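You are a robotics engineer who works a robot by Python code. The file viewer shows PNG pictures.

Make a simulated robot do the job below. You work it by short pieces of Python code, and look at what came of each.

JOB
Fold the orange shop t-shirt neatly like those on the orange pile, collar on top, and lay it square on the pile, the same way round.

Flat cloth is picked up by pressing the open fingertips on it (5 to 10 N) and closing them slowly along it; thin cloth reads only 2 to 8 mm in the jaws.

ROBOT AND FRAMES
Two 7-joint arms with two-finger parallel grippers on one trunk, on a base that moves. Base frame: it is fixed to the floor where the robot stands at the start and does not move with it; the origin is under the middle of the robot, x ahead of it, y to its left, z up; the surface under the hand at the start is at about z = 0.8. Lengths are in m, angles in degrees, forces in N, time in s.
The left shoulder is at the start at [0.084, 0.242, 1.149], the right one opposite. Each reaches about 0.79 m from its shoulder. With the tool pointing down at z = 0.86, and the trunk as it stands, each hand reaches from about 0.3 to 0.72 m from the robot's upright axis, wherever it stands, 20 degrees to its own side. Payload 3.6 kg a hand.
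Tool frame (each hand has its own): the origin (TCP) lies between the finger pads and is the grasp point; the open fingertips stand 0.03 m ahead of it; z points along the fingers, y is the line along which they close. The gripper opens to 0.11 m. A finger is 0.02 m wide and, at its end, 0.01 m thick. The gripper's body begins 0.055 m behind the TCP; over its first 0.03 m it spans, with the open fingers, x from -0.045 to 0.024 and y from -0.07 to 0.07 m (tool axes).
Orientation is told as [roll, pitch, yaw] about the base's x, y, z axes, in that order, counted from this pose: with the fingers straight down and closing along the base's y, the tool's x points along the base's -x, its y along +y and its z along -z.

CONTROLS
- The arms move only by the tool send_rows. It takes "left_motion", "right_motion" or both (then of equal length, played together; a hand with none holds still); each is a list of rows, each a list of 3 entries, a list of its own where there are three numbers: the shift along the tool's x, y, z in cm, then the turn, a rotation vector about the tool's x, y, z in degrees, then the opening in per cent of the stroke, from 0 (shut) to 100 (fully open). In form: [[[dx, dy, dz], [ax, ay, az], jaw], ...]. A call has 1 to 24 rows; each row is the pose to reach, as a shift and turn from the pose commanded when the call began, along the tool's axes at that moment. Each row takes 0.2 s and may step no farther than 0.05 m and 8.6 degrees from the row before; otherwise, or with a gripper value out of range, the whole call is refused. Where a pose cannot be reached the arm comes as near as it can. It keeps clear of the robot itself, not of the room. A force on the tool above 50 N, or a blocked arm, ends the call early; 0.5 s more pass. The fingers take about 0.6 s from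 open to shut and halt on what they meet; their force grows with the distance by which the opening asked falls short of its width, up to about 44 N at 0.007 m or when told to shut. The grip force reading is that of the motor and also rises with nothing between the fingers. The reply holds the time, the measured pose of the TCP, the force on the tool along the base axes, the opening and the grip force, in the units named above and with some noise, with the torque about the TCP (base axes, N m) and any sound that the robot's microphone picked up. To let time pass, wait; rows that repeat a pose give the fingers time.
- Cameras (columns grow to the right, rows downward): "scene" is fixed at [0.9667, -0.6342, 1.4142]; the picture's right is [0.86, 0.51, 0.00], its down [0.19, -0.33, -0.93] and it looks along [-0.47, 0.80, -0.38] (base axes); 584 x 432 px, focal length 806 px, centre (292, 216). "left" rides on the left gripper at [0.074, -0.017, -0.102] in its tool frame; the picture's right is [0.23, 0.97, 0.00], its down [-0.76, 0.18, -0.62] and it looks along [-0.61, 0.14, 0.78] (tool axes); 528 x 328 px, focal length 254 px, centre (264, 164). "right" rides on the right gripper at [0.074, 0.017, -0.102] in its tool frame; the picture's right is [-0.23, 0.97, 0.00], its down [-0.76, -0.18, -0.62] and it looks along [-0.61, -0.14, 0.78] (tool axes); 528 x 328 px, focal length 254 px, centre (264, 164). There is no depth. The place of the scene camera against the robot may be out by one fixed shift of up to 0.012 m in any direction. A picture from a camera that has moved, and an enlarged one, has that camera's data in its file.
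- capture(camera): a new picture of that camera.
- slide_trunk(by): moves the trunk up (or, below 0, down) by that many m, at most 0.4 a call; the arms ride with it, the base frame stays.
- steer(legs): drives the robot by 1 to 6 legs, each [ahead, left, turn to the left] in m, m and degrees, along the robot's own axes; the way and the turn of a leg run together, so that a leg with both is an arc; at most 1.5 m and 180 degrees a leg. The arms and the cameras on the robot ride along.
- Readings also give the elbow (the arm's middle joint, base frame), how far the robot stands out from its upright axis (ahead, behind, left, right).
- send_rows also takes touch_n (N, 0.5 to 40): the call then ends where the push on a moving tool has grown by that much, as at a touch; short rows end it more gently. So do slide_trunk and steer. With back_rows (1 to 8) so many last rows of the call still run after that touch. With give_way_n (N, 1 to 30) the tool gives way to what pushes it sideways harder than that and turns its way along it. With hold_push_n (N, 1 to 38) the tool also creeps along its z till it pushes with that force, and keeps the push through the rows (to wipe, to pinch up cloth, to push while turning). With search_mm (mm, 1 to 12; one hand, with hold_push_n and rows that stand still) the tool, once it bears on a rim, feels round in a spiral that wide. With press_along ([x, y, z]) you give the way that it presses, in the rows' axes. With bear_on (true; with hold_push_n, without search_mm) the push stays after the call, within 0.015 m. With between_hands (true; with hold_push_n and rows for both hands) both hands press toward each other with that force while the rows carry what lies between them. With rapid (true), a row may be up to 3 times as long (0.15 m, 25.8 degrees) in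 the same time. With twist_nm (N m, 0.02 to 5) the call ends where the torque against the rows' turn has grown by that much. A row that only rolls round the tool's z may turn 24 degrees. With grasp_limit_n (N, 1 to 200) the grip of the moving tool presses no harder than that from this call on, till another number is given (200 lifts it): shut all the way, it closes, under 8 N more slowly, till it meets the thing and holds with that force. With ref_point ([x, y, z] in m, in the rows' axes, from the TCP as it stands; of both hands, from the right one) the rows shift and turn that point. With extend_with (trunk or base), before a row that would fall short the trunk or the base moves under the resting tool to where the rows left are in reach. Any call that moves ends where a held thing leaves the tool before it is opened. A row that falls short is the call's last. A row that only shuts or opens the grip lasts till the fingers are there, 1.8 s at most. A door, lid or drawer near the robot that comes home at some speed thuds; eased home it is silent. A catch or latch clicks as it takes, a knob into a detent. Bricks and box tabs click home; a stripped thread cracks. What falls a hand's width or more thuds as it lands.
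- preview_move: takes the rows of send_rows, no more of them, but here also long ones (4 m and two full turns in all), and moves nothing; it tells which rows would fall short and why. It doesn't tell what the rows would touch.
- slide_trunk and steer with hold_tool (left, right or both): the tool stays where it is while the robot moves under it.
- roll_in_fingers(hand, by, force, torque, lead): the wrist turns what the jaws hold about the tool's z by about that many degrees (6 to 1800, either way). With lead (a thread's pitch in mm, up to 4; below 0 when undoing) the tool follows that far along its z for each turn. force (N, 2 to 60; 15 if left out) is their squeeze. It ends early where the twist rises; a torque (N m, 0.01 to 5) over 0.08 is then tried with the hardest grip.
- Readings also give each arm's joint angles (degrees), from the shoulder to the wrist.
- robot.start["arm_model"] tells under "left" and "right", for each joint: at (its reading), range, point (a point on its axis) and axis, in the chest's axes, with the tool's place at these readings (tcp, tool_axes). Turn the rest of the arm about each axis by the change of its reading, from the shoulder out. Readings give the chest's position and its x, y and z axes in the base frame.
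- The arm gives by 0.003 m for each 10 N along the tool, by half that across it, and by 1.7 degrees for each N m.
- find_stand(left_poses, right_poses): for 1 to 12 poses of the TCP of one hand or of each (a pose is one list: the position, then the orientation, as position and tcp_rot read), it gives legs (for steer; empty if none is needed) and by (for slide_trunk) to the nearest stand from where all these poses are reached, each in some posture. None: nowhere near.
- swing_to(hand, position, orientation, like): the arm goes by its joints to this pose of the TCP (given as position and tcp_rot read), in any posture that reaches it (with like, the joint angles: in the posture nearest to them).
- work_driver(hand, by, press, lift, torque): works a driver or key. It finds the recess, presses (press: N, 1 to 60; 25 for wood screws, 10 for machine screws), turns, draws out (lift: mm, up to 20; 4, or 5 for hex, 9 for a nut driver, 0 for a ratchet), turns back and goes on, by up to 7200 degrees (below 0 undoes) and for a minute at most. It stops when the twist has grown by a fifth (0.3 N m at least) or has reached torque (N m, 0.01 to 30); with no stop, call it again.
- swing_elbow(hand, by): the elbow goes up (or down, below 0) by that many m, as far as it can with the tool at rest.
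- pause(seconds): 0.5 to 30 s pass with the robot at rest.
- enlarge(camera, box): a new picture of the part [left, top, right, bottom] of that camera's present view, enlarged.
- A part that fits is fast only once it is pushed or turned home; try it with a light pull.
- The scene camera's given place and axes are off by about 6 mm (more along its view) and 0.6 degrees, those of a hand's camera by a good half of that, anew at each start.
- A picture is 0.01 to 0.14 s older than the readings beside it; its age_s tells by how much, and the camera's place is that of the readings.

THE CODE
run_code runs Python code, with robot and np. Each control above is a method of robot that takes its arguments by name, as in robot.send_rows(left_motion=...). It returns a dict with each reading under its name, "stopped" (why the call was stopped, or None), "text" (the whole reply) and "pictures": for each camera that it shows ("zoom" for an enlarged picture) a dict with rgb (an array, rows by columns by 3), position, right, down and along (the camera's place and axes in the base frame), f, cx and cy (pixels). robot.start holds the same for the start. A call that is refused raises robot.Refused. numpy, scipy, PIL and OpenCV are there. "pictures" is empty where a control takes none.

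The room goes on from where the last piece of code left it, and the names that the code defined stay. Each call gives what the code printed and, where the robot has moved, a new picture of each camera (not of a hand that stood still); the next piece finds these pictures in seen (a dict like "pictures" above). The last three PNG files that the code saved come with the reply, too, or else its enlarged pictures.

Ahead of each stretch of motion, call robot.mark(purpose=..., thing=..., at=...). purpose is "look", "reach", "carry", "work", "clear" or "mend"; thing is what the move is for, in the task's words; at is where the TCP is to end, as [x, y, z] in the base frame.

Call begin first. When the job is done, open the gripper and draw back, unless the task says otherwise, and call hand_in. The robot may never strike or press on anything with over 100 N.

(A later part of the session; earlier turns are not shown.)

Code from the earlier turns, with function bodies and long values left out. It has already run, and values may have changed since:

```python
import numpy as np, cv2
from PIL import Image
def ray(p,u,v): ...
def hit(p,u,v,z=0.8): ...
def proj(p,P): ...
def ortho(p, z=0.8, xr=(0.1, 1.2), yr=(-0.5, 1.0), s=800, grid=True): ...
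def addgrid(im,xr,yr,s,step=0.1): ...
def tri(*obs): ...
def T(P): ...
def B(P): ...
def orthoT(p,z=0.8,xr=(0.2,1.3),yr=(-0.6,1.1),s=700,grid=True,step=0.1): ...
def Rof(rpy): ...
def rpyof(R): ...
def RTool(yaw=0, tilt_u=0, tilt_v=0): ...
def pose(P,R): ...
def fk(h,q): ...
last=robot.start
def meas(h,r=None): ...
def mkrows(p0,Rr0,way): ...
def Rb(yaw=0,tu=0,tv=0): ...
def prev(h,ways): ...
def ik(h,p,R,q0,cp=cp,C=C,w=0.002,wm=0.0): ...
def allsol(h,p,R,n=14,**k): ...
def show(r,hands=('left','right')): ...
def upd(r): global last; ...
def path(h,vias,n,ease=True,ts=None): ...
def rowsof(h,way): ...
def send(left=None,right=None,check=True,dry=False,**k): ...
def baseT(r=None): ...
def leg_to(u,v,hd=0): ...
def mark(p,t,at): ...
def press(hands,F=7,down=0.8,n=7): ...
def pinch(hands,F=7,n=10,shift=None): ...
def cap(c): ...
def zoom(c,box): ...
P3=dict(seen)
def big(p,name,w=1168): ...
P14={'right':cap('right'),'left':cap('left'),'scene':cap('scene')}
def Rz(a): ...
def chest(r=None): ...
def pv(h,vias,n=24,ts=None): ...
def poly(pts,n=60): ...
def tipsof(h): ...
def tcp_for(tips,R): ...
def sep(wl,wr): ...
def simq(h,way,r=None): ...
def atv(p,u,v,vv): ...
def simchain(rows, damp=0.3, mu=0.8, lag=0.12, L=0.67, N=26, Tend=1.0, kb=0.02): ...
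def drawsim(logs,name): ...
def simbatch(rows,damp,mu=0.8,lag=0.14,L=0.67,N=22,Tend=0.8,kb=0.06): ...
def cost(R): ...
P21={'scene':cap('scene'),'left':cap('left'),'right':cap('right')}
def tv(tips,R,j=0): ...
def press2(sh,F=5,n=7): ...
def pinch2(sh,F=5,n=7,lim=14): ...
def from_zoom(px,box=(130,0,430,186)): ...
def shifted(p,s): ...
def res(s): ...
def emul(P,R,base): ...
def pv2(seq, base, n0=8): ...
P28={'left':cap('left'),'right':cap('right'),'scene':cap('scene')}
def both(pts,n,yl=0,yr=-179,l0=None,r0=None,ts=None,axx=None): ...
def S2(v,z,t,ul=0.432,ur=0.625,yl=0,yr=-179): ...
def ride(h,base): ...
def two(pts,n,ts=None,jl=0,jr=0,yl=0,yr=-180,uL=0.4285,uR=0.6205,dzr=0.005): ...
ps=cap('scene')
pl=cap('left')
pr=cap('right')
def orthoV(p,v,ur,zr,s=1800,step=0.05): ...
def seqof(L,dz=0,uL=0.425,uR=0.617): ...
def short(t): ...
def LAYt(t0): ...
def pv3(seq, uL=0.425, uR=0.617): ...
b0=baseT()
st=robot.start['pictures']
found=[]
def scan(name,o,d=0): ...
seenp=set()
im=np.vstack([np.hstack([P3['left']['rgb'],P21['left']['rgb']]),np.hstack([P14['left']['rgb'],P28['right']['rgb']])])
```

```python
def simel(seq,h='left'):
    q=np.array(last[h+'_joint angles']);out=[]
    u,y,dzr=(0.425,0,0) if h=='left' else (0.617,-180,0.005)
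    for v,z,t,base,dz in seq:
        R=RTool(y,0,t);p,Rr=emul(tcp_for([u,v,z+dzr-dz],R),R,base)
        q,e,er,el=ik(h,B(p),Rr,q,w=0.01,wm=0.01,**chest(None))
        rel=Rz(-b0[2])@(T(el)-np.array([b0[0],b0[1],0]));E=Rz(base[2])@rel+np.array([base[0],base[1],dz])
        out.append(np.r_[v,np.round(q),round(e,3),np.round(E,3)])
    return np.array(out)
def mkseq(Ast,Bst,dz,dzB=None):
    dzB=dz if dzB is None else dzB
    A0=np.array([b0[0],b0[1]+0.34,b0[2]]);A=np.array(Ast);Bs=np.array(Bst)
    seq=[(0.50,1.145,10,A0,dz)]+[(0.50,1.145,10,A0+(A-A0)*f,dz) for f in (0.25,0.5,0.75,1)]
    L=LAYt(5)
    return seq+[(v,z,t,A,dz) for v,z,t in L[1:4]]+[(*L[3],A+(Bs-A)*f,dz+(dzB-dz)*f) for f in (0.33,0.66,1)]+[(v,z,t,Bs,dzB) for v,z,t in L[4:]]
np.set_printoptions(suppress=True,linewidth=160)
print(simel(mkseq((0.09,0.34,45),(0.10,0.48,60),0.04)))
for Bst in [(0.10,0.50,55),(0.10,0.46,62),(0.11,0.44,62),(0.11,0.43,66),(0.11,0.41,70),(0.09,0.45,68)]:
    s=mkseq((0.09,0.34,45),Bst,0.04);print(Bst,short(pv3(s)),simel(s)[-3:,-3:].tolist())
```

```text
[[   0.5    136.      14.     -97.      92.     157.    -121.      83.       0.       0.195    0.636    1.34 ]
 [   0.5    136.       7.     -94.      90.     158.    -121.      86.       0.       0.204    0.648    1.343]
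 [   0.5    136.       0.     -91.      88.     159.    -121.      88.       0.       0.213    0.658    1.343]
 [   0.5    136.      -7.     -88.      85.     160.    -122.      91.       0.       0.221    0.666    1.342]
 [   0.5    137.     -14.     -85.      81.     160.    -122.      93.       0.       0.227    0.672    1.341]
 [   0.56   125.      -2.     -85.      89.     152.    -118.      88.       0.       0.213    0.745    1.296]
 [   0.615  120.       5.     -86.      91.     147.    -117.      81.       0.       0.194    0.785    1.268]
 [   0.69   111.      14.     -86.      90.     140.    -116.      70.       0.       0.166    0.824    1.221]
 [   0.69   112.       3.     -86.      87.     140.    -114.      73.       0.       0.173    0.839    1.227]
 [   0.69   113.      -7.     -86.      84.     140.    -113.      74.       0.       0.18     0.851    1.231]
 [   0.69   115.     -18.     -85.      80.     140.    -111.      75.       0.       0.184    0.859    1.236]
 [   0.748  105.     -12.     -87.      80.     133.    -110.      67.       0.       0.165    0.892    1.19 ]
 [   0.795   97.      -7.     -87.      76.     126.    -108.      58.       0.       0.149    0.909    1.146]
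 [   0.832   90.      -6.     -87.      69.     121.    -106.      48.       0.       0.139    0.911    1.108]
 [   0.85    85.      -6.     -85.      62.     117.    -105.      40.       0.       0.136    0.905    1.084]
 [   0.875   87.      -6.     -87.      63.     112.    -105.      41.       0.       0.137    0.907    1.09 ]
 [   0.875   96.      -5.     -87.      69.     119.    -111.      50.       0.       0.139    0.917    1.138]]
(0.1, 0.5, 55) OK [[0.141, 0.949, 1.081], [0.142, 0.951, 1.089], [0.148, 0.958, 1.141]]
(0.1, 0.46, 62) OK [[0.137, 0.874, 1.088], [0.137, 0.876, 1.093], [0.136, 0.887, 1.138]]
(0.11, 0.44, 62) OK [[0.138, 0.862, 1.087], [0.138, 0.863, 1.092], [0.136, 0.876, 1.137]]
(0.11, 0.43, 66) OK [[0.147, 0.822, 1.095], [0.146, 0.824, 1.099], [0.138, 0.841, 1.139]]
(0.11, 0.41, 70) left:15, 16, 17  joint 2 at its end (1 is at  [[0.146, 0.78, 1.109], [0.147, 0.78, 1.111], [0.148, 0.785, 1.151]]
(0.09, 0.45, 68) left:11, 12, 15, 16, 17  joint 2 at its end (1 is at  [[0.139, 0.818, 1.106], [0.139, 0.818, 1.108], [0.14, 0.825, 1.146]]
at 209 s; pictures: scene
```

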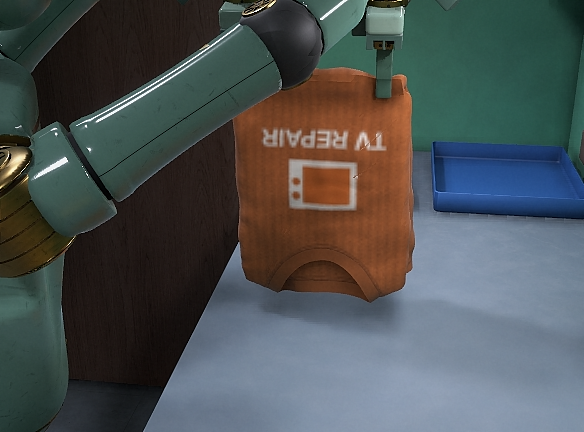

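```python
def mk1(Bst,dz,v0=0.515,t0=10):
    A0=np.array([b0[0],b0[1]+v0-0.16,b0[2]]);Bs=np.array(Bst)
    L=LAYt(0)
    return [(v0,1.145,t0,A0,dz)]+[(v0,1.145,t0,A0+(Bs-A0)*f,dz) for f in (0.2,0.4,0.6,0.8,0.9,1)]+[(v,z,t,Bs,dz) for v,z,t in L[1:]]
for dz in (0.045,):
 for u in (0.11,0.125):
  for v in (0.41,0.43,0.45):
   for hd in (48,52,56,60):
    print(dz,u,v,hd,short(pv3(mk1((u,v,hd),dz))))
```

```text
0.045 0.11 0.41 48 right:13, 14, 15, 16  the arm is stretched
0.045 0.11 0.41 52 left:7  joint 2, 5 at its end (1 is  | right:14, 15, 16  the arm is stretched
0.045 0.11 0.41 56 left:6, 7  joint 2, 5 at its end (1 is  | right:14, 15  the arm is stretched
0.045 0.11 0.41 60 left:5, 6, 7, 8  joint 2, 5 at its end (1 is 
0.045 0.11 0.43 48 left:7  joint 2, 5 at its end (1 is  | right:14, 15, 16  the arm is stretched
0.045 0.11 0.43 52 left:7  joint 2, 5 at its end (1 is  | right:14, 15  the arm is stretched
0.045 0.11 0.43 56 left:6, 7, 8  joint 2, 5 at its end (1 is 
0.045 0.11 0.43 60 left:5, 6, 7, 8  joint 2, 5 at its end (1 is 
0.045 0.11 0.45 48 left:7  joint 2, 5 at its end (1 is  | right:14, 15, 16  the arm is stretched
0.045 0.11 0.45 52 left:6, 7, 8  joint 2, 5 at its end (1 is 
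0.045 0.11 0.45 56 left:5, 6, 7, 8  joint 2, 5 at its end (1 is 
0.045 0.11 0.45 60 left:5, 6, 7, 8, 9  joint 2, 5 at its end (1 is 
0.045 0.125 0.41 48 right:13, 14, 15, 16  the arm is stretched
0.045 0.125 0.41 52 right:14, 15, 16  the arm is stretched
0.045 0.125 0.41 56 left:7  joint 2, 5 at its end (1 is  | right:14  the arm is stretched
0.045 0.125 0.41 60 left:6, 7, 8  joint 2, 5 at its end (1 is 
0.045 0.125 0.43 48 right:14, 15, 16  the arm is stretched
0.045 0.125 0.43 52 left:7  joint 2, 5 at its end (1 is 
0.045 0.125 0.43 56 left:6, 7  joint 2, 5 at its end (1 is 
0.045 0.125 0.43 60 left:5, 6, 7, 8  joint 2, 5 at its end (1 is 
0.045 0.125 0.45 48 left:7  joint 2, 5 at its end (1 is 
0.045 0.125 0.45 52 left:6, 7  joint 2, 5 at its end (1 is 
0.045 0.125 0.45 56 left:6, 7, 8  joint 2, 5 at its end (1 is 
0.045 0.125 0.45 60 left:5, 6, 7, 8  joint 2, 5 at its end (1 is
at 209 s; pictures: scene
```

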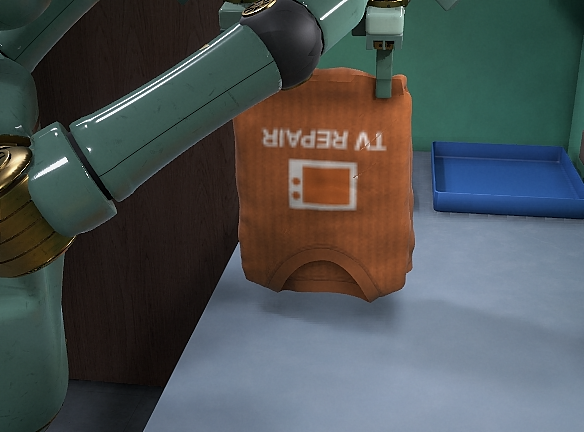

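```python
mark('carry','orange shop t-shirt',tcp_for([0.425,0.50,1.145],RTool(0,0,10)))
r=upd(robot.slide_trunk(by=0.04,hold_tool='both'));show(r)
if not r['stopped']:
    b=baseT();r=upd(robot.steer(legs=[leg_to(b[0]-0.003,b[1]+0.34,b[2])]));show(r)
print(baseT(),tipsof('left'),tipsof('right'),T(last['left_elbow']),last['chest position'])
```

```text
t 210.8 stopped None
left T [0.4286 0.156  1.1734] rotT [10.   0.2 -0. ] F [ 1.1 -0.1 -0.6] w 0.008 gf 24.3 q [ 133.   13.  -97.   88.  156. -122.   80.]
right T [0.6206 0.1553 1.179 ] rotT [ -9.9   0.  179.9] F [-1.3  0.3 -0.3] w 0.0084 gf 19.5 q [ 122.    7.  -94.   45. -110.  117.   35.]
t 214.4 stopped None
left T [0.4238 0.4996 1.1738] rotT [ 9.9  0.2 -0.1] F [ 1.3 -0.1 -0.5] w 0.008 gf 25.0 q [ 133.   13.  -97.   88.  157. -122.   80.]
right T [0.6153 0.4984 1.1791] rotT [ -9.8   0.1 179.8] F [-1.2  0.2  0. ] w 0.0084 gf 18.8 q [ 122.    7.  -94.   45. -110.  117.   35.]
[ 0.0652  0.2    34.5   ] [0.4237 0.5048 1.1442] [0.6154 0.5035 1.1495] [0.1858 0.6273 1.3368] [0.0155, 0.2639, 1.1717]
at 215 s; pictures: scene, right, left
```

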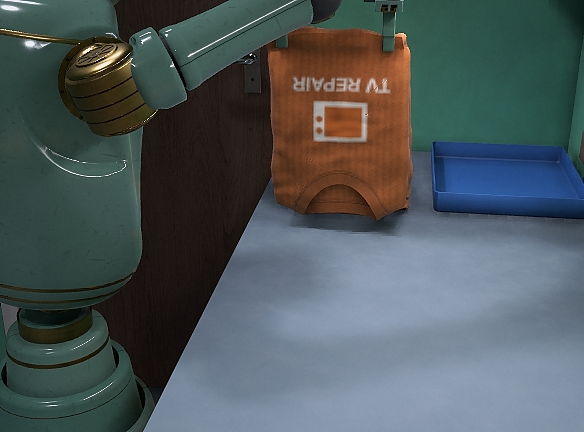

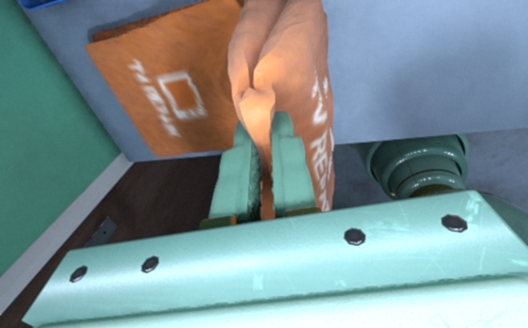

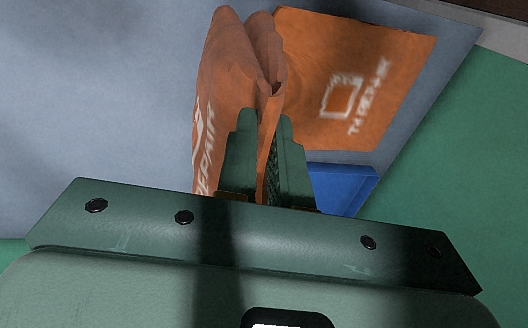

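```python
PL1,PR1=pl,pr
ps=cap('scene');pl=cap('left');pr=cap('right')
a=orthoT(pl,0.83,(0.3,0.78),(0.45,1.05),1500,step=0.05);b=orthoT(pr,0.83,(0.3,0.78),(0.45,1.05),1500,step=0.05)
Image.fromarray(a).save('a.png');Image.fromarray(b).save('b.png')
o1=orthoV(ps,0.488,(0.34,0.72),(0.76,1.22));o2=orthoV(st['scene'],0.56,(0.34,0.72),(0.76,1.22))
Image.fromarray(np.hstack([o1,o2])).save('s.png')
print(T(pl['position']),T(pr['position']))
```

```text
[0.35   0.4632 1.2721] [0.6893 0.4613 1.2775]
at 216 s; pictures: a.png, b.png, s.png
```

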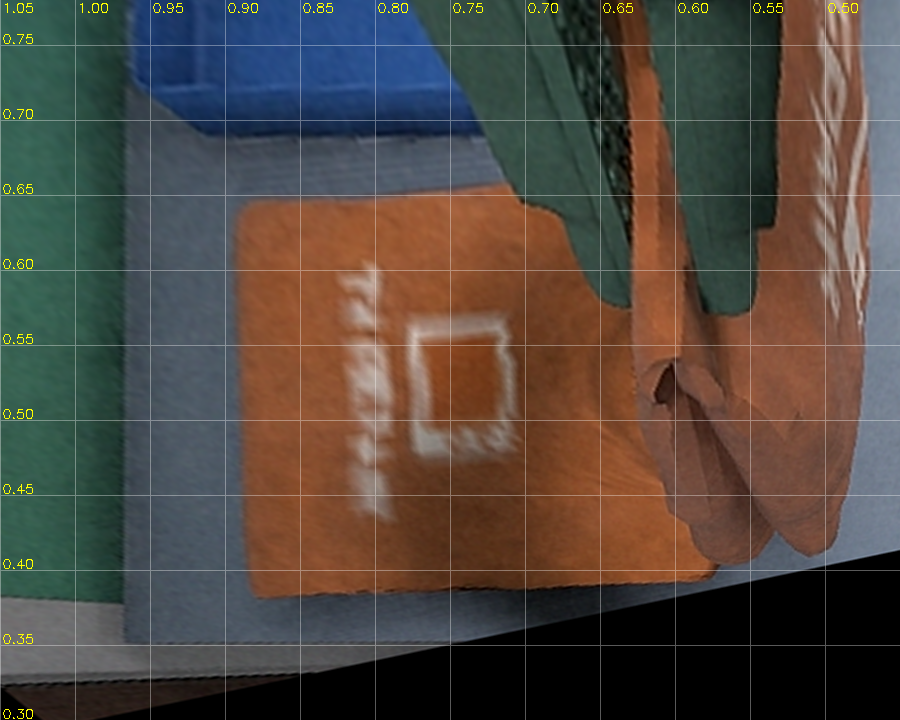

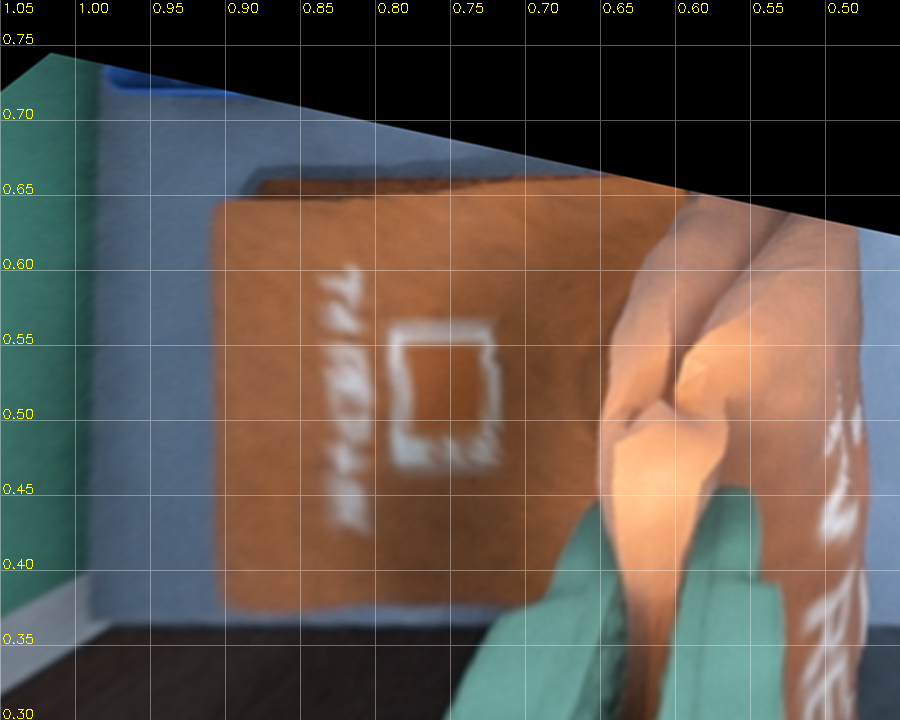

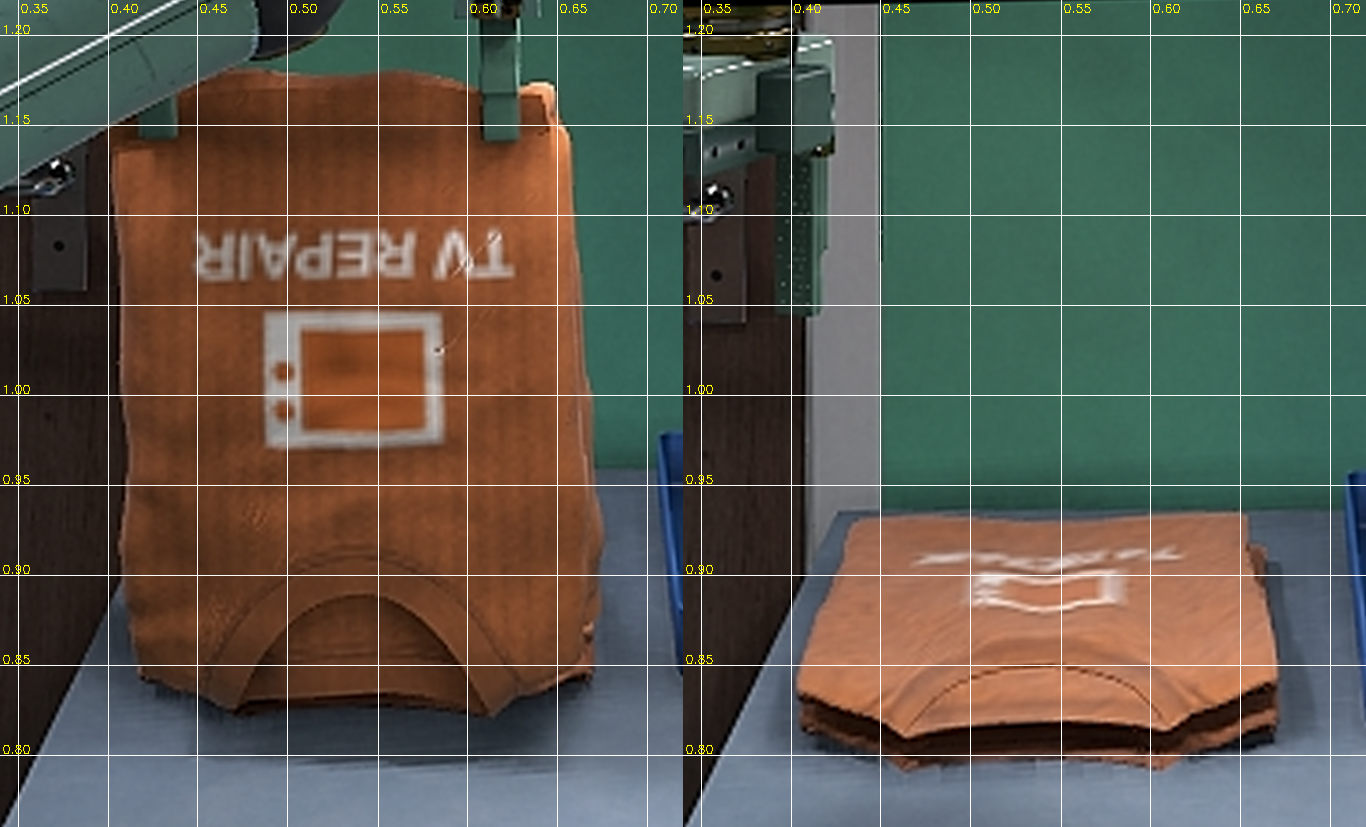

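```python
b0=baseT();A=np.array([0.09,0.34,45]);Bs=np.array([0.11,0.44,62])
L=LAYt(5)
seq=[(0.504,1.145,10,b0+(A-b0)*f,0) for f in (0.25,0.5,0.75,1)]+[(v,z,t,A,0) for v,z,t in L[1:4]]+[(*L[3],A+(Bs-A)*f,0) for f in (0.33,0.66,1)]+[(v+0.006,z,t,Bs,0) for v,z,t in L[4:]]
s=short(pv3(seq,0.418,0.610));print(s)
if s=='OK':
    r=upd(robot.steer(legs=[leg_to(*A)],hold_tool='both'));show(r)
    print(baseT(),tipsof('left'),tipsof('right'),T(last['left_elbow']),last['chest position'])
```

```text
OK
t 219.7 stopped None
left T [0.4243 0.4981 1.1742] rotT [10.2  0.1  0.2] F [ 0.6 -0.1 -0.7] w 0.008 gf 25.1 q [ 138.  -14.  -91.   79.  162. -117.   86.]
right T [0.6153 0.4967 1.1795] rotT [ -9.9   0.2 180. ] F [-0.6 -0.3  0. ] w 0.0084 gf 19.2 q [ 128.   54.  -91.  101. -111.  121.   53.]
[ 0.0901  0.3442 45.    ] [0.4242 0.5034 1.1447] [0.6154 0.5019 1.1499] [0.2104 0.6584 1.3549] [-0.0232, 0.4064, 1.1717]
at 220 s; pictures: scene
```

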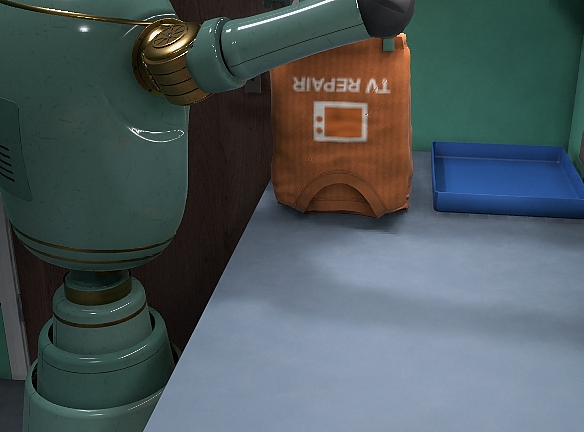

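```python
def lay(pts,n,ts=None,j=(0,0)):
    wl=path('left',[tv([u,v,z],RTool(0.7,0,t),j[0]) for u,v,z,t in pts],n,ts=ts)
    wr=path('right',[tv([u+0.1918,v+0.002,z+0.005],RTool(-179.3,0,t),j[1]) for u,v,z,t in pts],n,ts=ts)
    return wl,wr
pts=[(0.421,0.482,1.130,4),(0.420,0.488,1.112,2),(0.4195,0.525,1.099,1),(0.419,0.57,1.087,0),(0.4185,0.63,1.062,-1),(0.418,0.685,1.03,-2)]
wl,wr=lay(pts,22,ts=[0.17,0.29,0.45,0.61,0.81,1.0])
print(np.round([T(p+0.03*R[:,2]) for p,R,j in wl],3),sep(wl,wr))
send(wl,wr,dry=True)
```

```text
[[0.423 0.497 1.143]
 [0.423 0.492 1.141]
 [0.422 0.487 1.137]
 [0.421 0.483 1.133]
 [0.421 0.482 1.128]
 [0.421 0.484 1.121]
 [0.42  0.487 1.113]
 [0.42  0.495 1.108]
 [0.42  0.508 1.104]
 [0.42  0.524 1.099]
 [0.419 0.538 1.095]
 [0.419 0.554 1.091]
 [0.419 0.57  1.087]
 [0.419 0.586 1.081]
 [0.419 0.602 1.075]
 [0.419 0.617 1.068]
 [0.418 0.631 1.061]
 [0.418 0.644 1.055]
 [0.418 0.656 1.048]
 [0.418 0.667 1.041]
 [0.418 0.677 1.035]
 [0.418 0.685 1.03 ]] [0.191 0.192 0.192 0.192 0.192 0.192 0.192 0.192 0.192 0.192 0.192 0.192 0.192 0.192 0.192 0.192 0.192 0.192 0.192 0.192 0.192 0.192]
every row is in reach
at 220 s; pictures: scene
```

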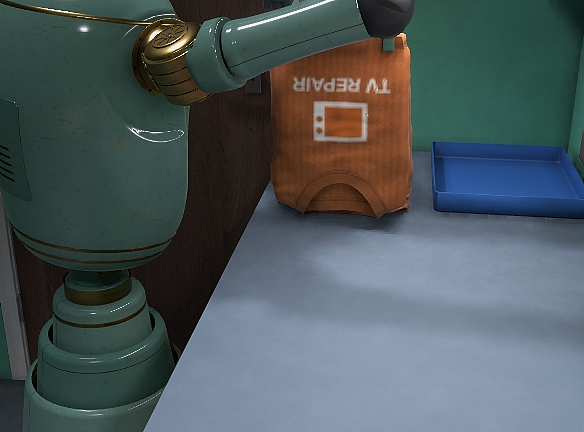

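```python
mark('carry','orange shop t-shirt (onto the orange pile)',tcp_for([0.417,0.855,0.85],RTool(0,0,-12)))
r=send(wl,wr)
print(tipsof('left'),tipsof('right'),T(last['left_elbow']))
big(zoom('scene',[250,90,440,240]),'s.png',1100);big(cap('left'),'l.png');big(cap('right'),'r.png')
```

```text
t 225.2 stopped None
left T [0.4178 0.6852 1.0592] rotT [-2.  -0.2  0.7] F [ 0.8 -0.4 -0.1] w 0.008 gf 24.8 q [ 114.   14.  -94.   90.  140. -108.   66.]
right T [0.6088 0.6873 1.0646] rotT [   1.6   -0.1 -179.3] F [-0.6 -0.4  0.5] w 0.008 gf 19.3 q [ 112.   14.  -98.   57. -115.  116.   48.]
[0.4179 0.6842 1.0292] [0.6088 0.6865 1.0346] [0.1545 0.8152 1.2428]
at 226 s; pictures: scene, right, left, s.png, l.png, r.png
```

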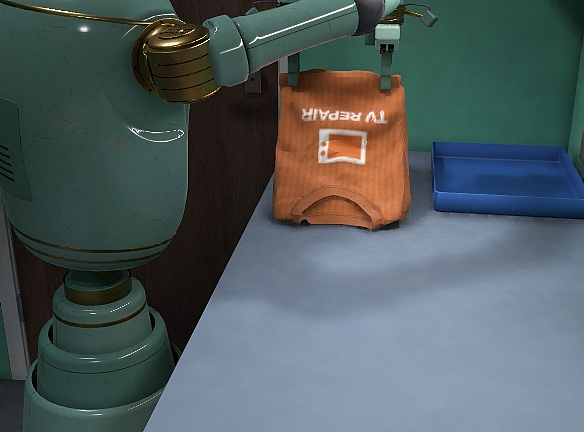

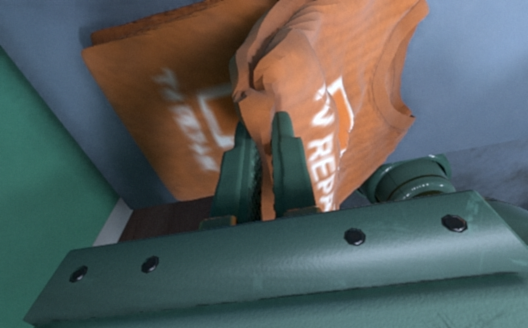

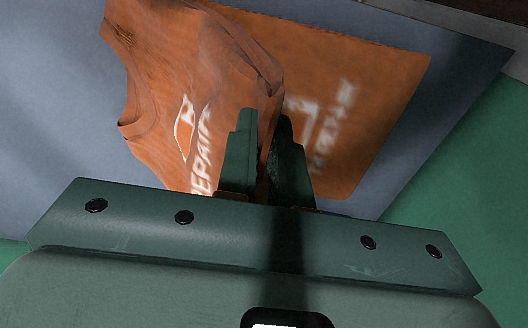

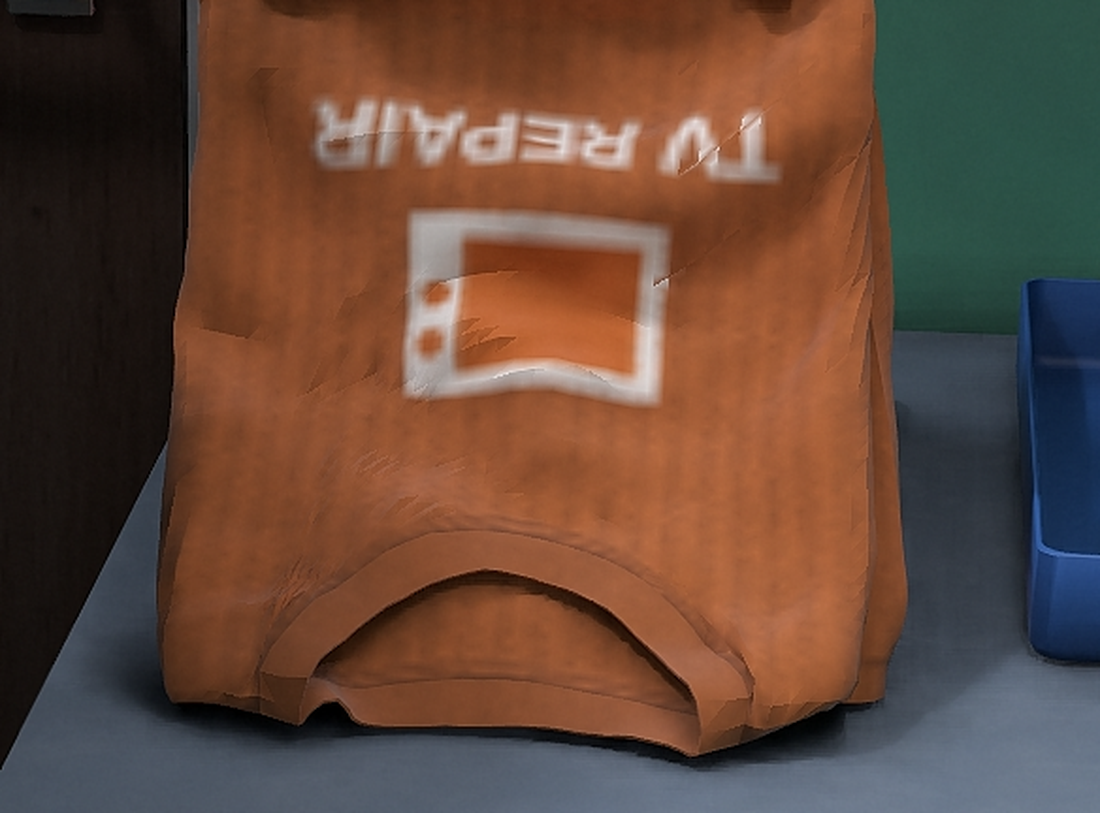

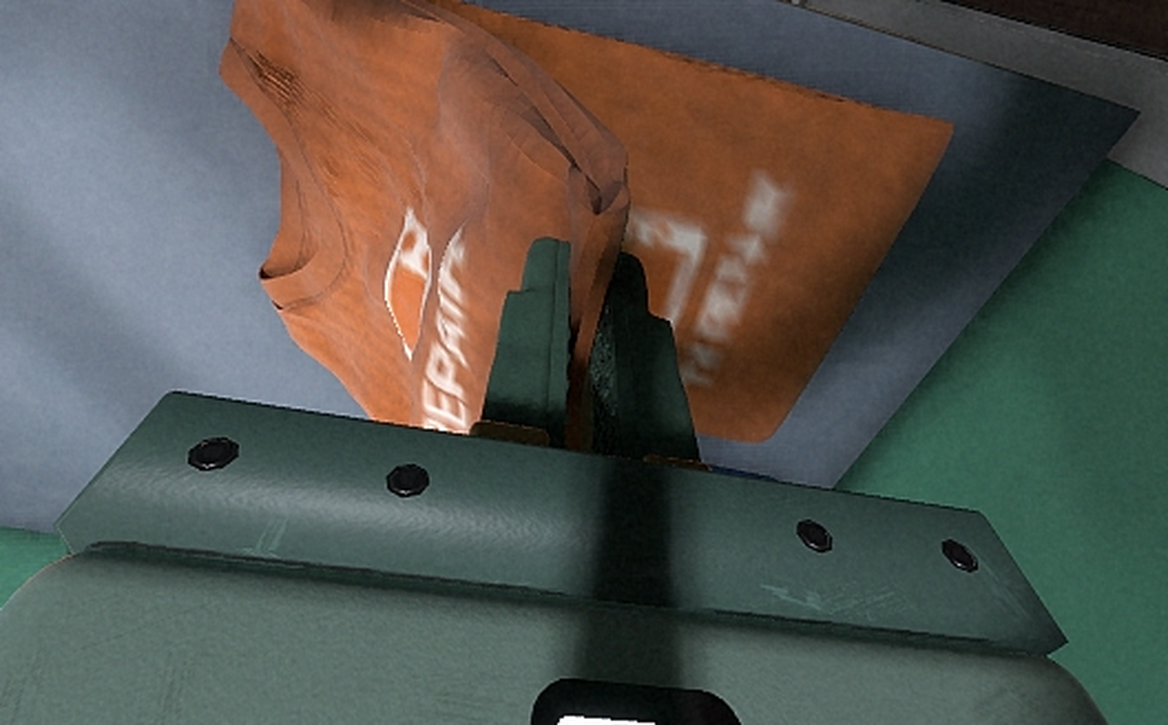

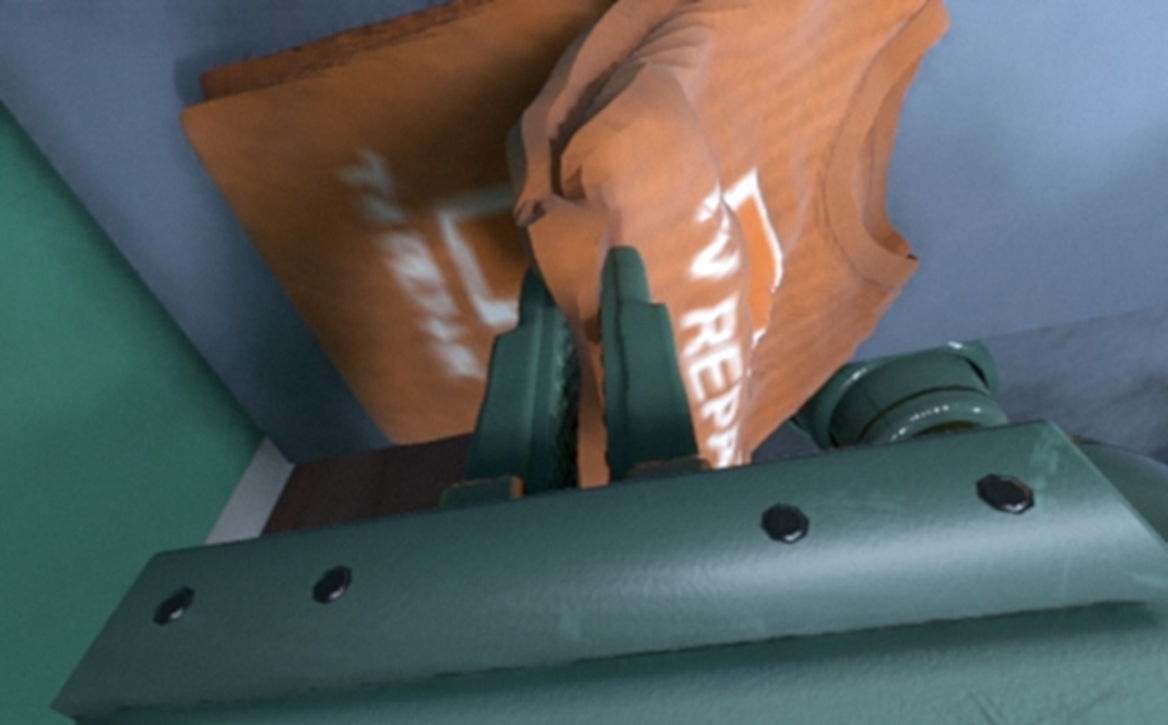

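```python
ps=cap('scene');pl=cap('left');pr=cap('right')
a=orthoT(pl,0.81,(0.33,0.73),(0.42,0.95),1500,step=0.05);b=orthoT(pr,0.81,(0.33,0.73),(0.42,0.95),1500,step=0.05)
Image.fromarray(np.vstack([a,b])).save('a.png')
big(zoom('scene',[265,180,345,240]),'s.png',1000)
big(zoom('right',[350,60,450,160]),'r.png',700)
```

```text
at 226 s; pictures: a.png, s.png, r.png
```

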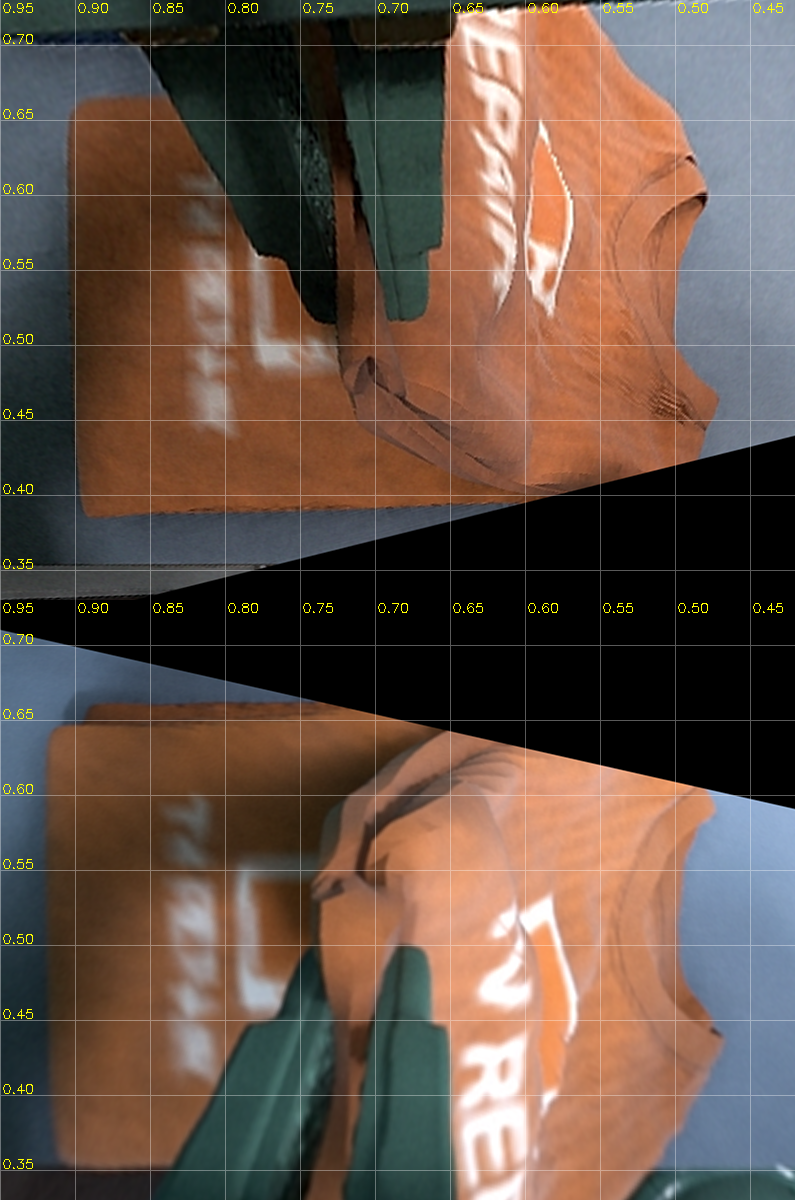

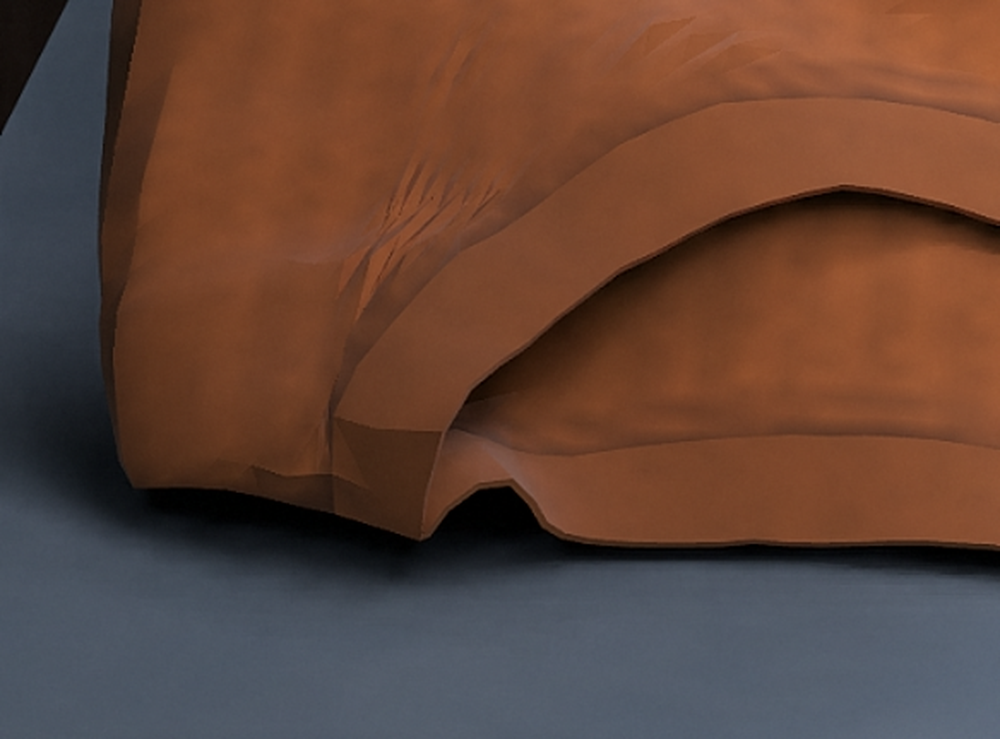

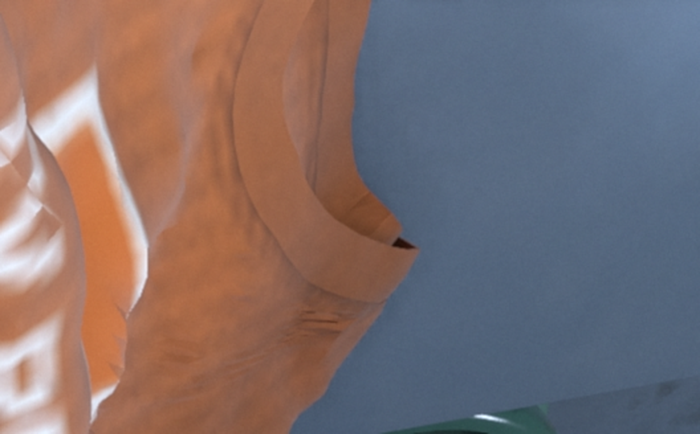

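```python
b0=baseT();Bs=np.array([0.11,0.44,62])
L2=[(0.712,1.027,-3),(0.757,0.985,-6),(0.802,0.935,-9),(0.838,0.885,-11),(0.856,0.85,-12),(0.885,0.85,-4),(0.885,0.92,0)]
seq=[(0.685,1.03,-2,b0+(Bs-b0)*f,0) for f in (0.25,0.5,0.75,1)]+[(v,z,t,Bs,0) for v,z,t in L2]
s=short(pv3(seq,0.417,0.609));print(s);print(simel(seq))
if s=='OK':
    r=upd(robot.steer(legs=[leg_to(*Bs)],hold_tool='both'));show(r)
    print(baseT(),tipsof('left'),tipsof('right'),T(last['left_elbow']),last['chest position'])
```

```text
OK
[[   0.685  112.       5.     -91.      85.     140.    -110.      66.       0.       0.163    0.815    1.238]
 [   0.685  111.      -2.     -89.      83.     140.    -111.      67.       0.       0.165    0.819    1.235]
 [   0.685  111.      -9.     -88.      81.     139.    -111.      68.       0.       0.166    0.821    1.232]
 [   0.685  111.     -15.     -87.      78.     139.    -112.      69.       0.       0.167    0.822    1.232]
 [   0.712  109.     -13.     -86.      77.     139.    -113.      65.       0.       0.158    0.834    1.223]
 [   0.757  102.      -9.     -86.      73.     133.    -112.      57.       0.       0.146    0.852    1.183]
 [   0.802   94.      -7.     -85.      66.     128.    -111.      47.       0.       0.137    0.859    1.142]
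 [   0.838   88.      -8.     -84.      55.     122.    -109.      35.       0.       0.137    0.853    1.11 ]
 [   0.856   84.     -10.     -83.      46.     118.    -107.      27.       0.       0.143    0.842    1.092]
 [   0.885   85.      -9.     -84.      47.     111.    -105.      27.       0.       0.142    0.844    1.097]
 [   0.885   93.      -7.     -85.      56.     118.    -112.      37.       0.       0.137    0.858    1.137]]
t 229.1 stopped None
left T [0.4189 0.6847 1.0598] rotT [-2.1  0.   0.6] F [ 0.8 -0.4 -0.7] w 0.008 gf 23.9 q [ 115.  -14.  -90.   80.  141. -106.   67.]
right T [0.6106 0.6863 1.0652] rotT [   1.7    0.1 -179.2] F [-0.9 -0.1  0.2] w 0.008 gf 19.1 q [ 119.   63.  -99.  109. -119.  120.   66.]
[ 0.1116  0.4412 61.9   ] [0.419  0.6836 1.0298] [0.6106 0.6854 1.0352] [0.1611 0.8232 1.248 ] [-0.0569, 0.5069, 1.1719]
at 229 s; pictures: scene
```

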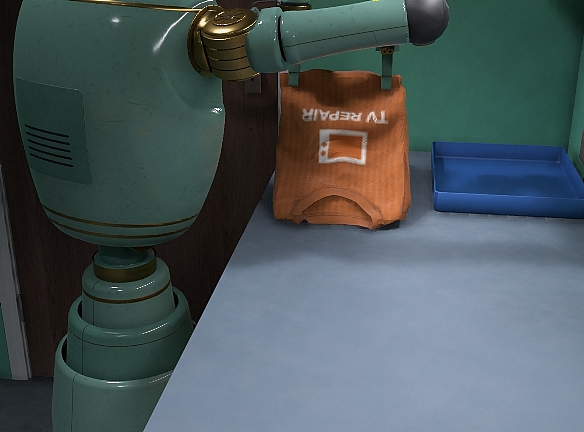

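```python
wl,wr=lay([(0.418,0.722,1.026,-4),(0.4175,0.762,0.995,-7)],10)
r=send(wl,wr)
print(tipsof('left'),tipsof('right'),T(last['left_elbow']))
ps=cap('scene');pl=cap('left');pr=cap('right')
big(zoom('scene',[250,100,440,240]),'s.png',1100)
a=orthoT(pl,0.83,(0.33,0.73),(0.42,0.95),1500,step=0.05);b=orthoT(pr,0.83,(0.33,0.73),(0.42,0.95),1500,step=0.05)
Image.fromarray(np.vstack([a,b])).save('a.png')
```

```text
t 231.9 stopped None
left T [0.418  0.7659 1.0248] rotT [-6.9  0.1  0.8] F [ 0.8 -0.9 -0.3] w 0.008 gf 24.0 q [ 106.   -7.  -90.   74.  138. -108.   55.]
right T [0.6089 0.7675 1.0297] rotT [   6.7   -0.2 -179.1] F [-0.4 -0.4  0.1] w 0.008 gf 19.2 q [ 112.   46. -100.   89. -119.  118.   63.]
[0.418  0.7622 0.995 ] [0.6089 0.764  0.9999] [0.1363 0.858  1.206 ]
at 235 s; pictures: scene, right, left, s.png, a.png
```

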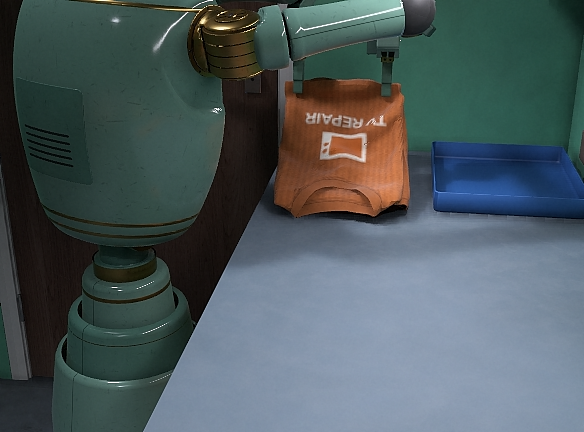

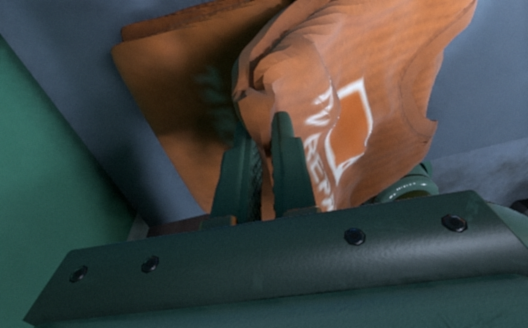

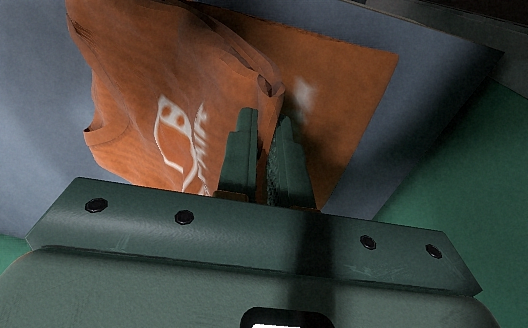

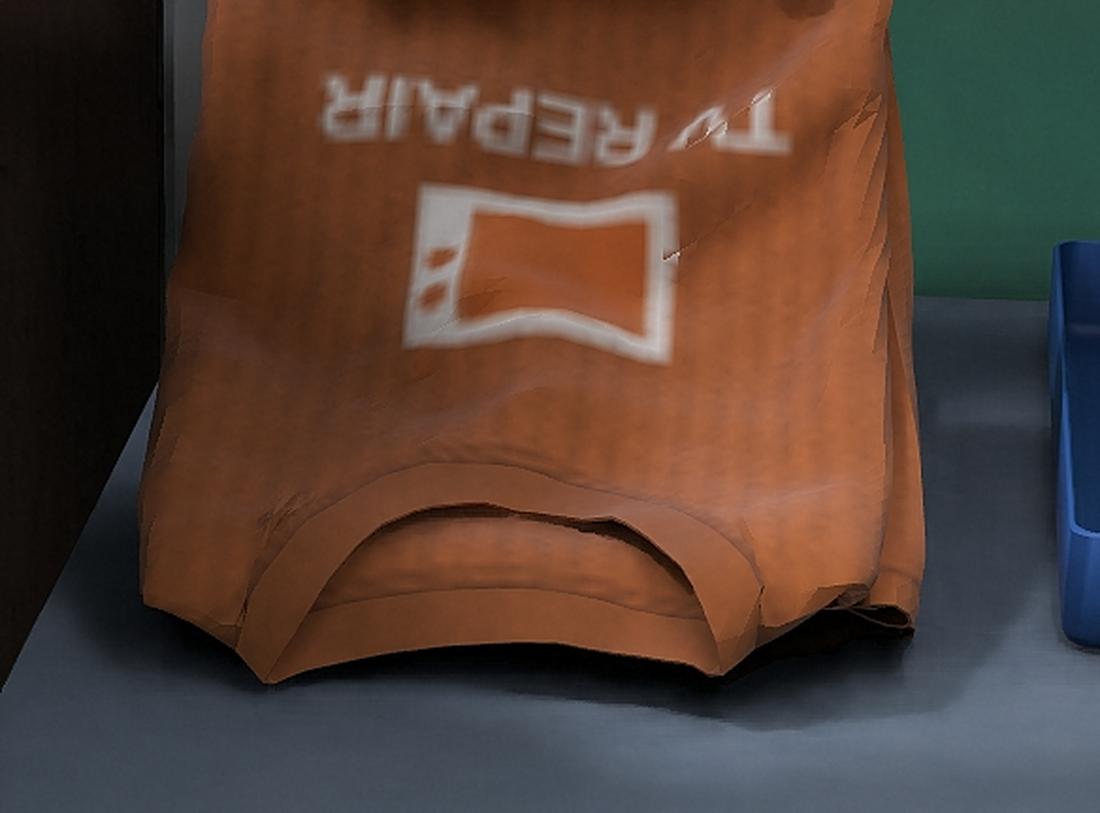

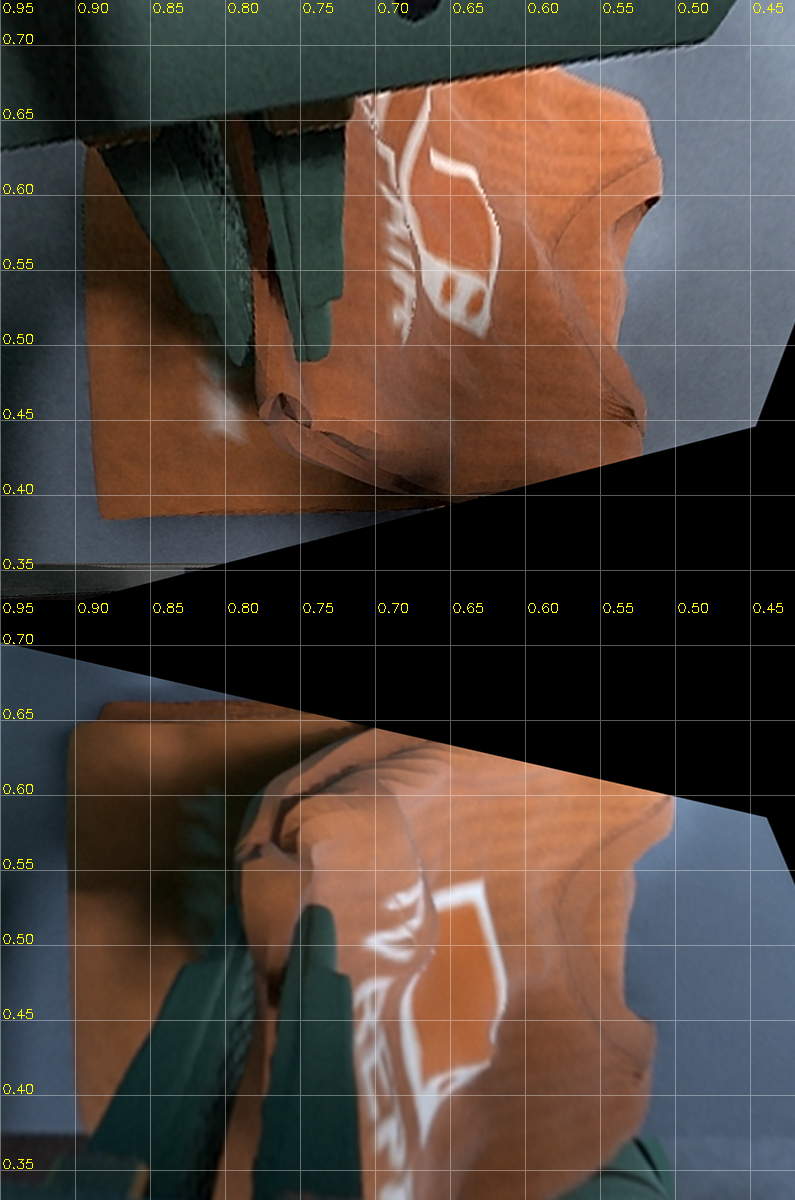

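```python
wl,wr=lay([(0.4175,0.806,0.948,-10),(0.417,0.842,0.89,-12)],10)
r=send(wl,wr)
print(tipsof('left'),tipsof('right'),T(last['left_elbow']))
ps=cap('scene');pl=cap('left');pr=cap('right')
big(zoom('scene',[250,100,440,240]),'s.png',1100)
a=orthoT(pl,0.84,(0.33,0.73),(0.45,1.0),1500,step=0.05);b=orthoT(pr,0.84,(0.33,0.73),(0.45,1.0),1500,step=0.05)
Image.fromarray(np.vstack([a,b])).save('a.png')
```

```text
t 240.4 stopped None
left T [0.4167 0.8483 0.9187] rotT [-12.1   0.1   0.6] F [ 1.5 -0.8  0. ] w 0.008 gf 23.8 q [  91.   -5.  -90.   58.  128. -104.   34.]
right T [0.609  0.8502 0.9237] rotT [  12.4   -0.2 -179.6] F [-1.3 -0.5  0.5] w 0.008 gf 19.0 q [  99.   24. -103.   55. -118.  112.   55.]
[0.4167 0.842  0.8894] [0.6089 0.8438 0.8944] [0.128  0.8638 1.1263]
at 243 s; pictures: scene, right, left, s.png, a.png
```

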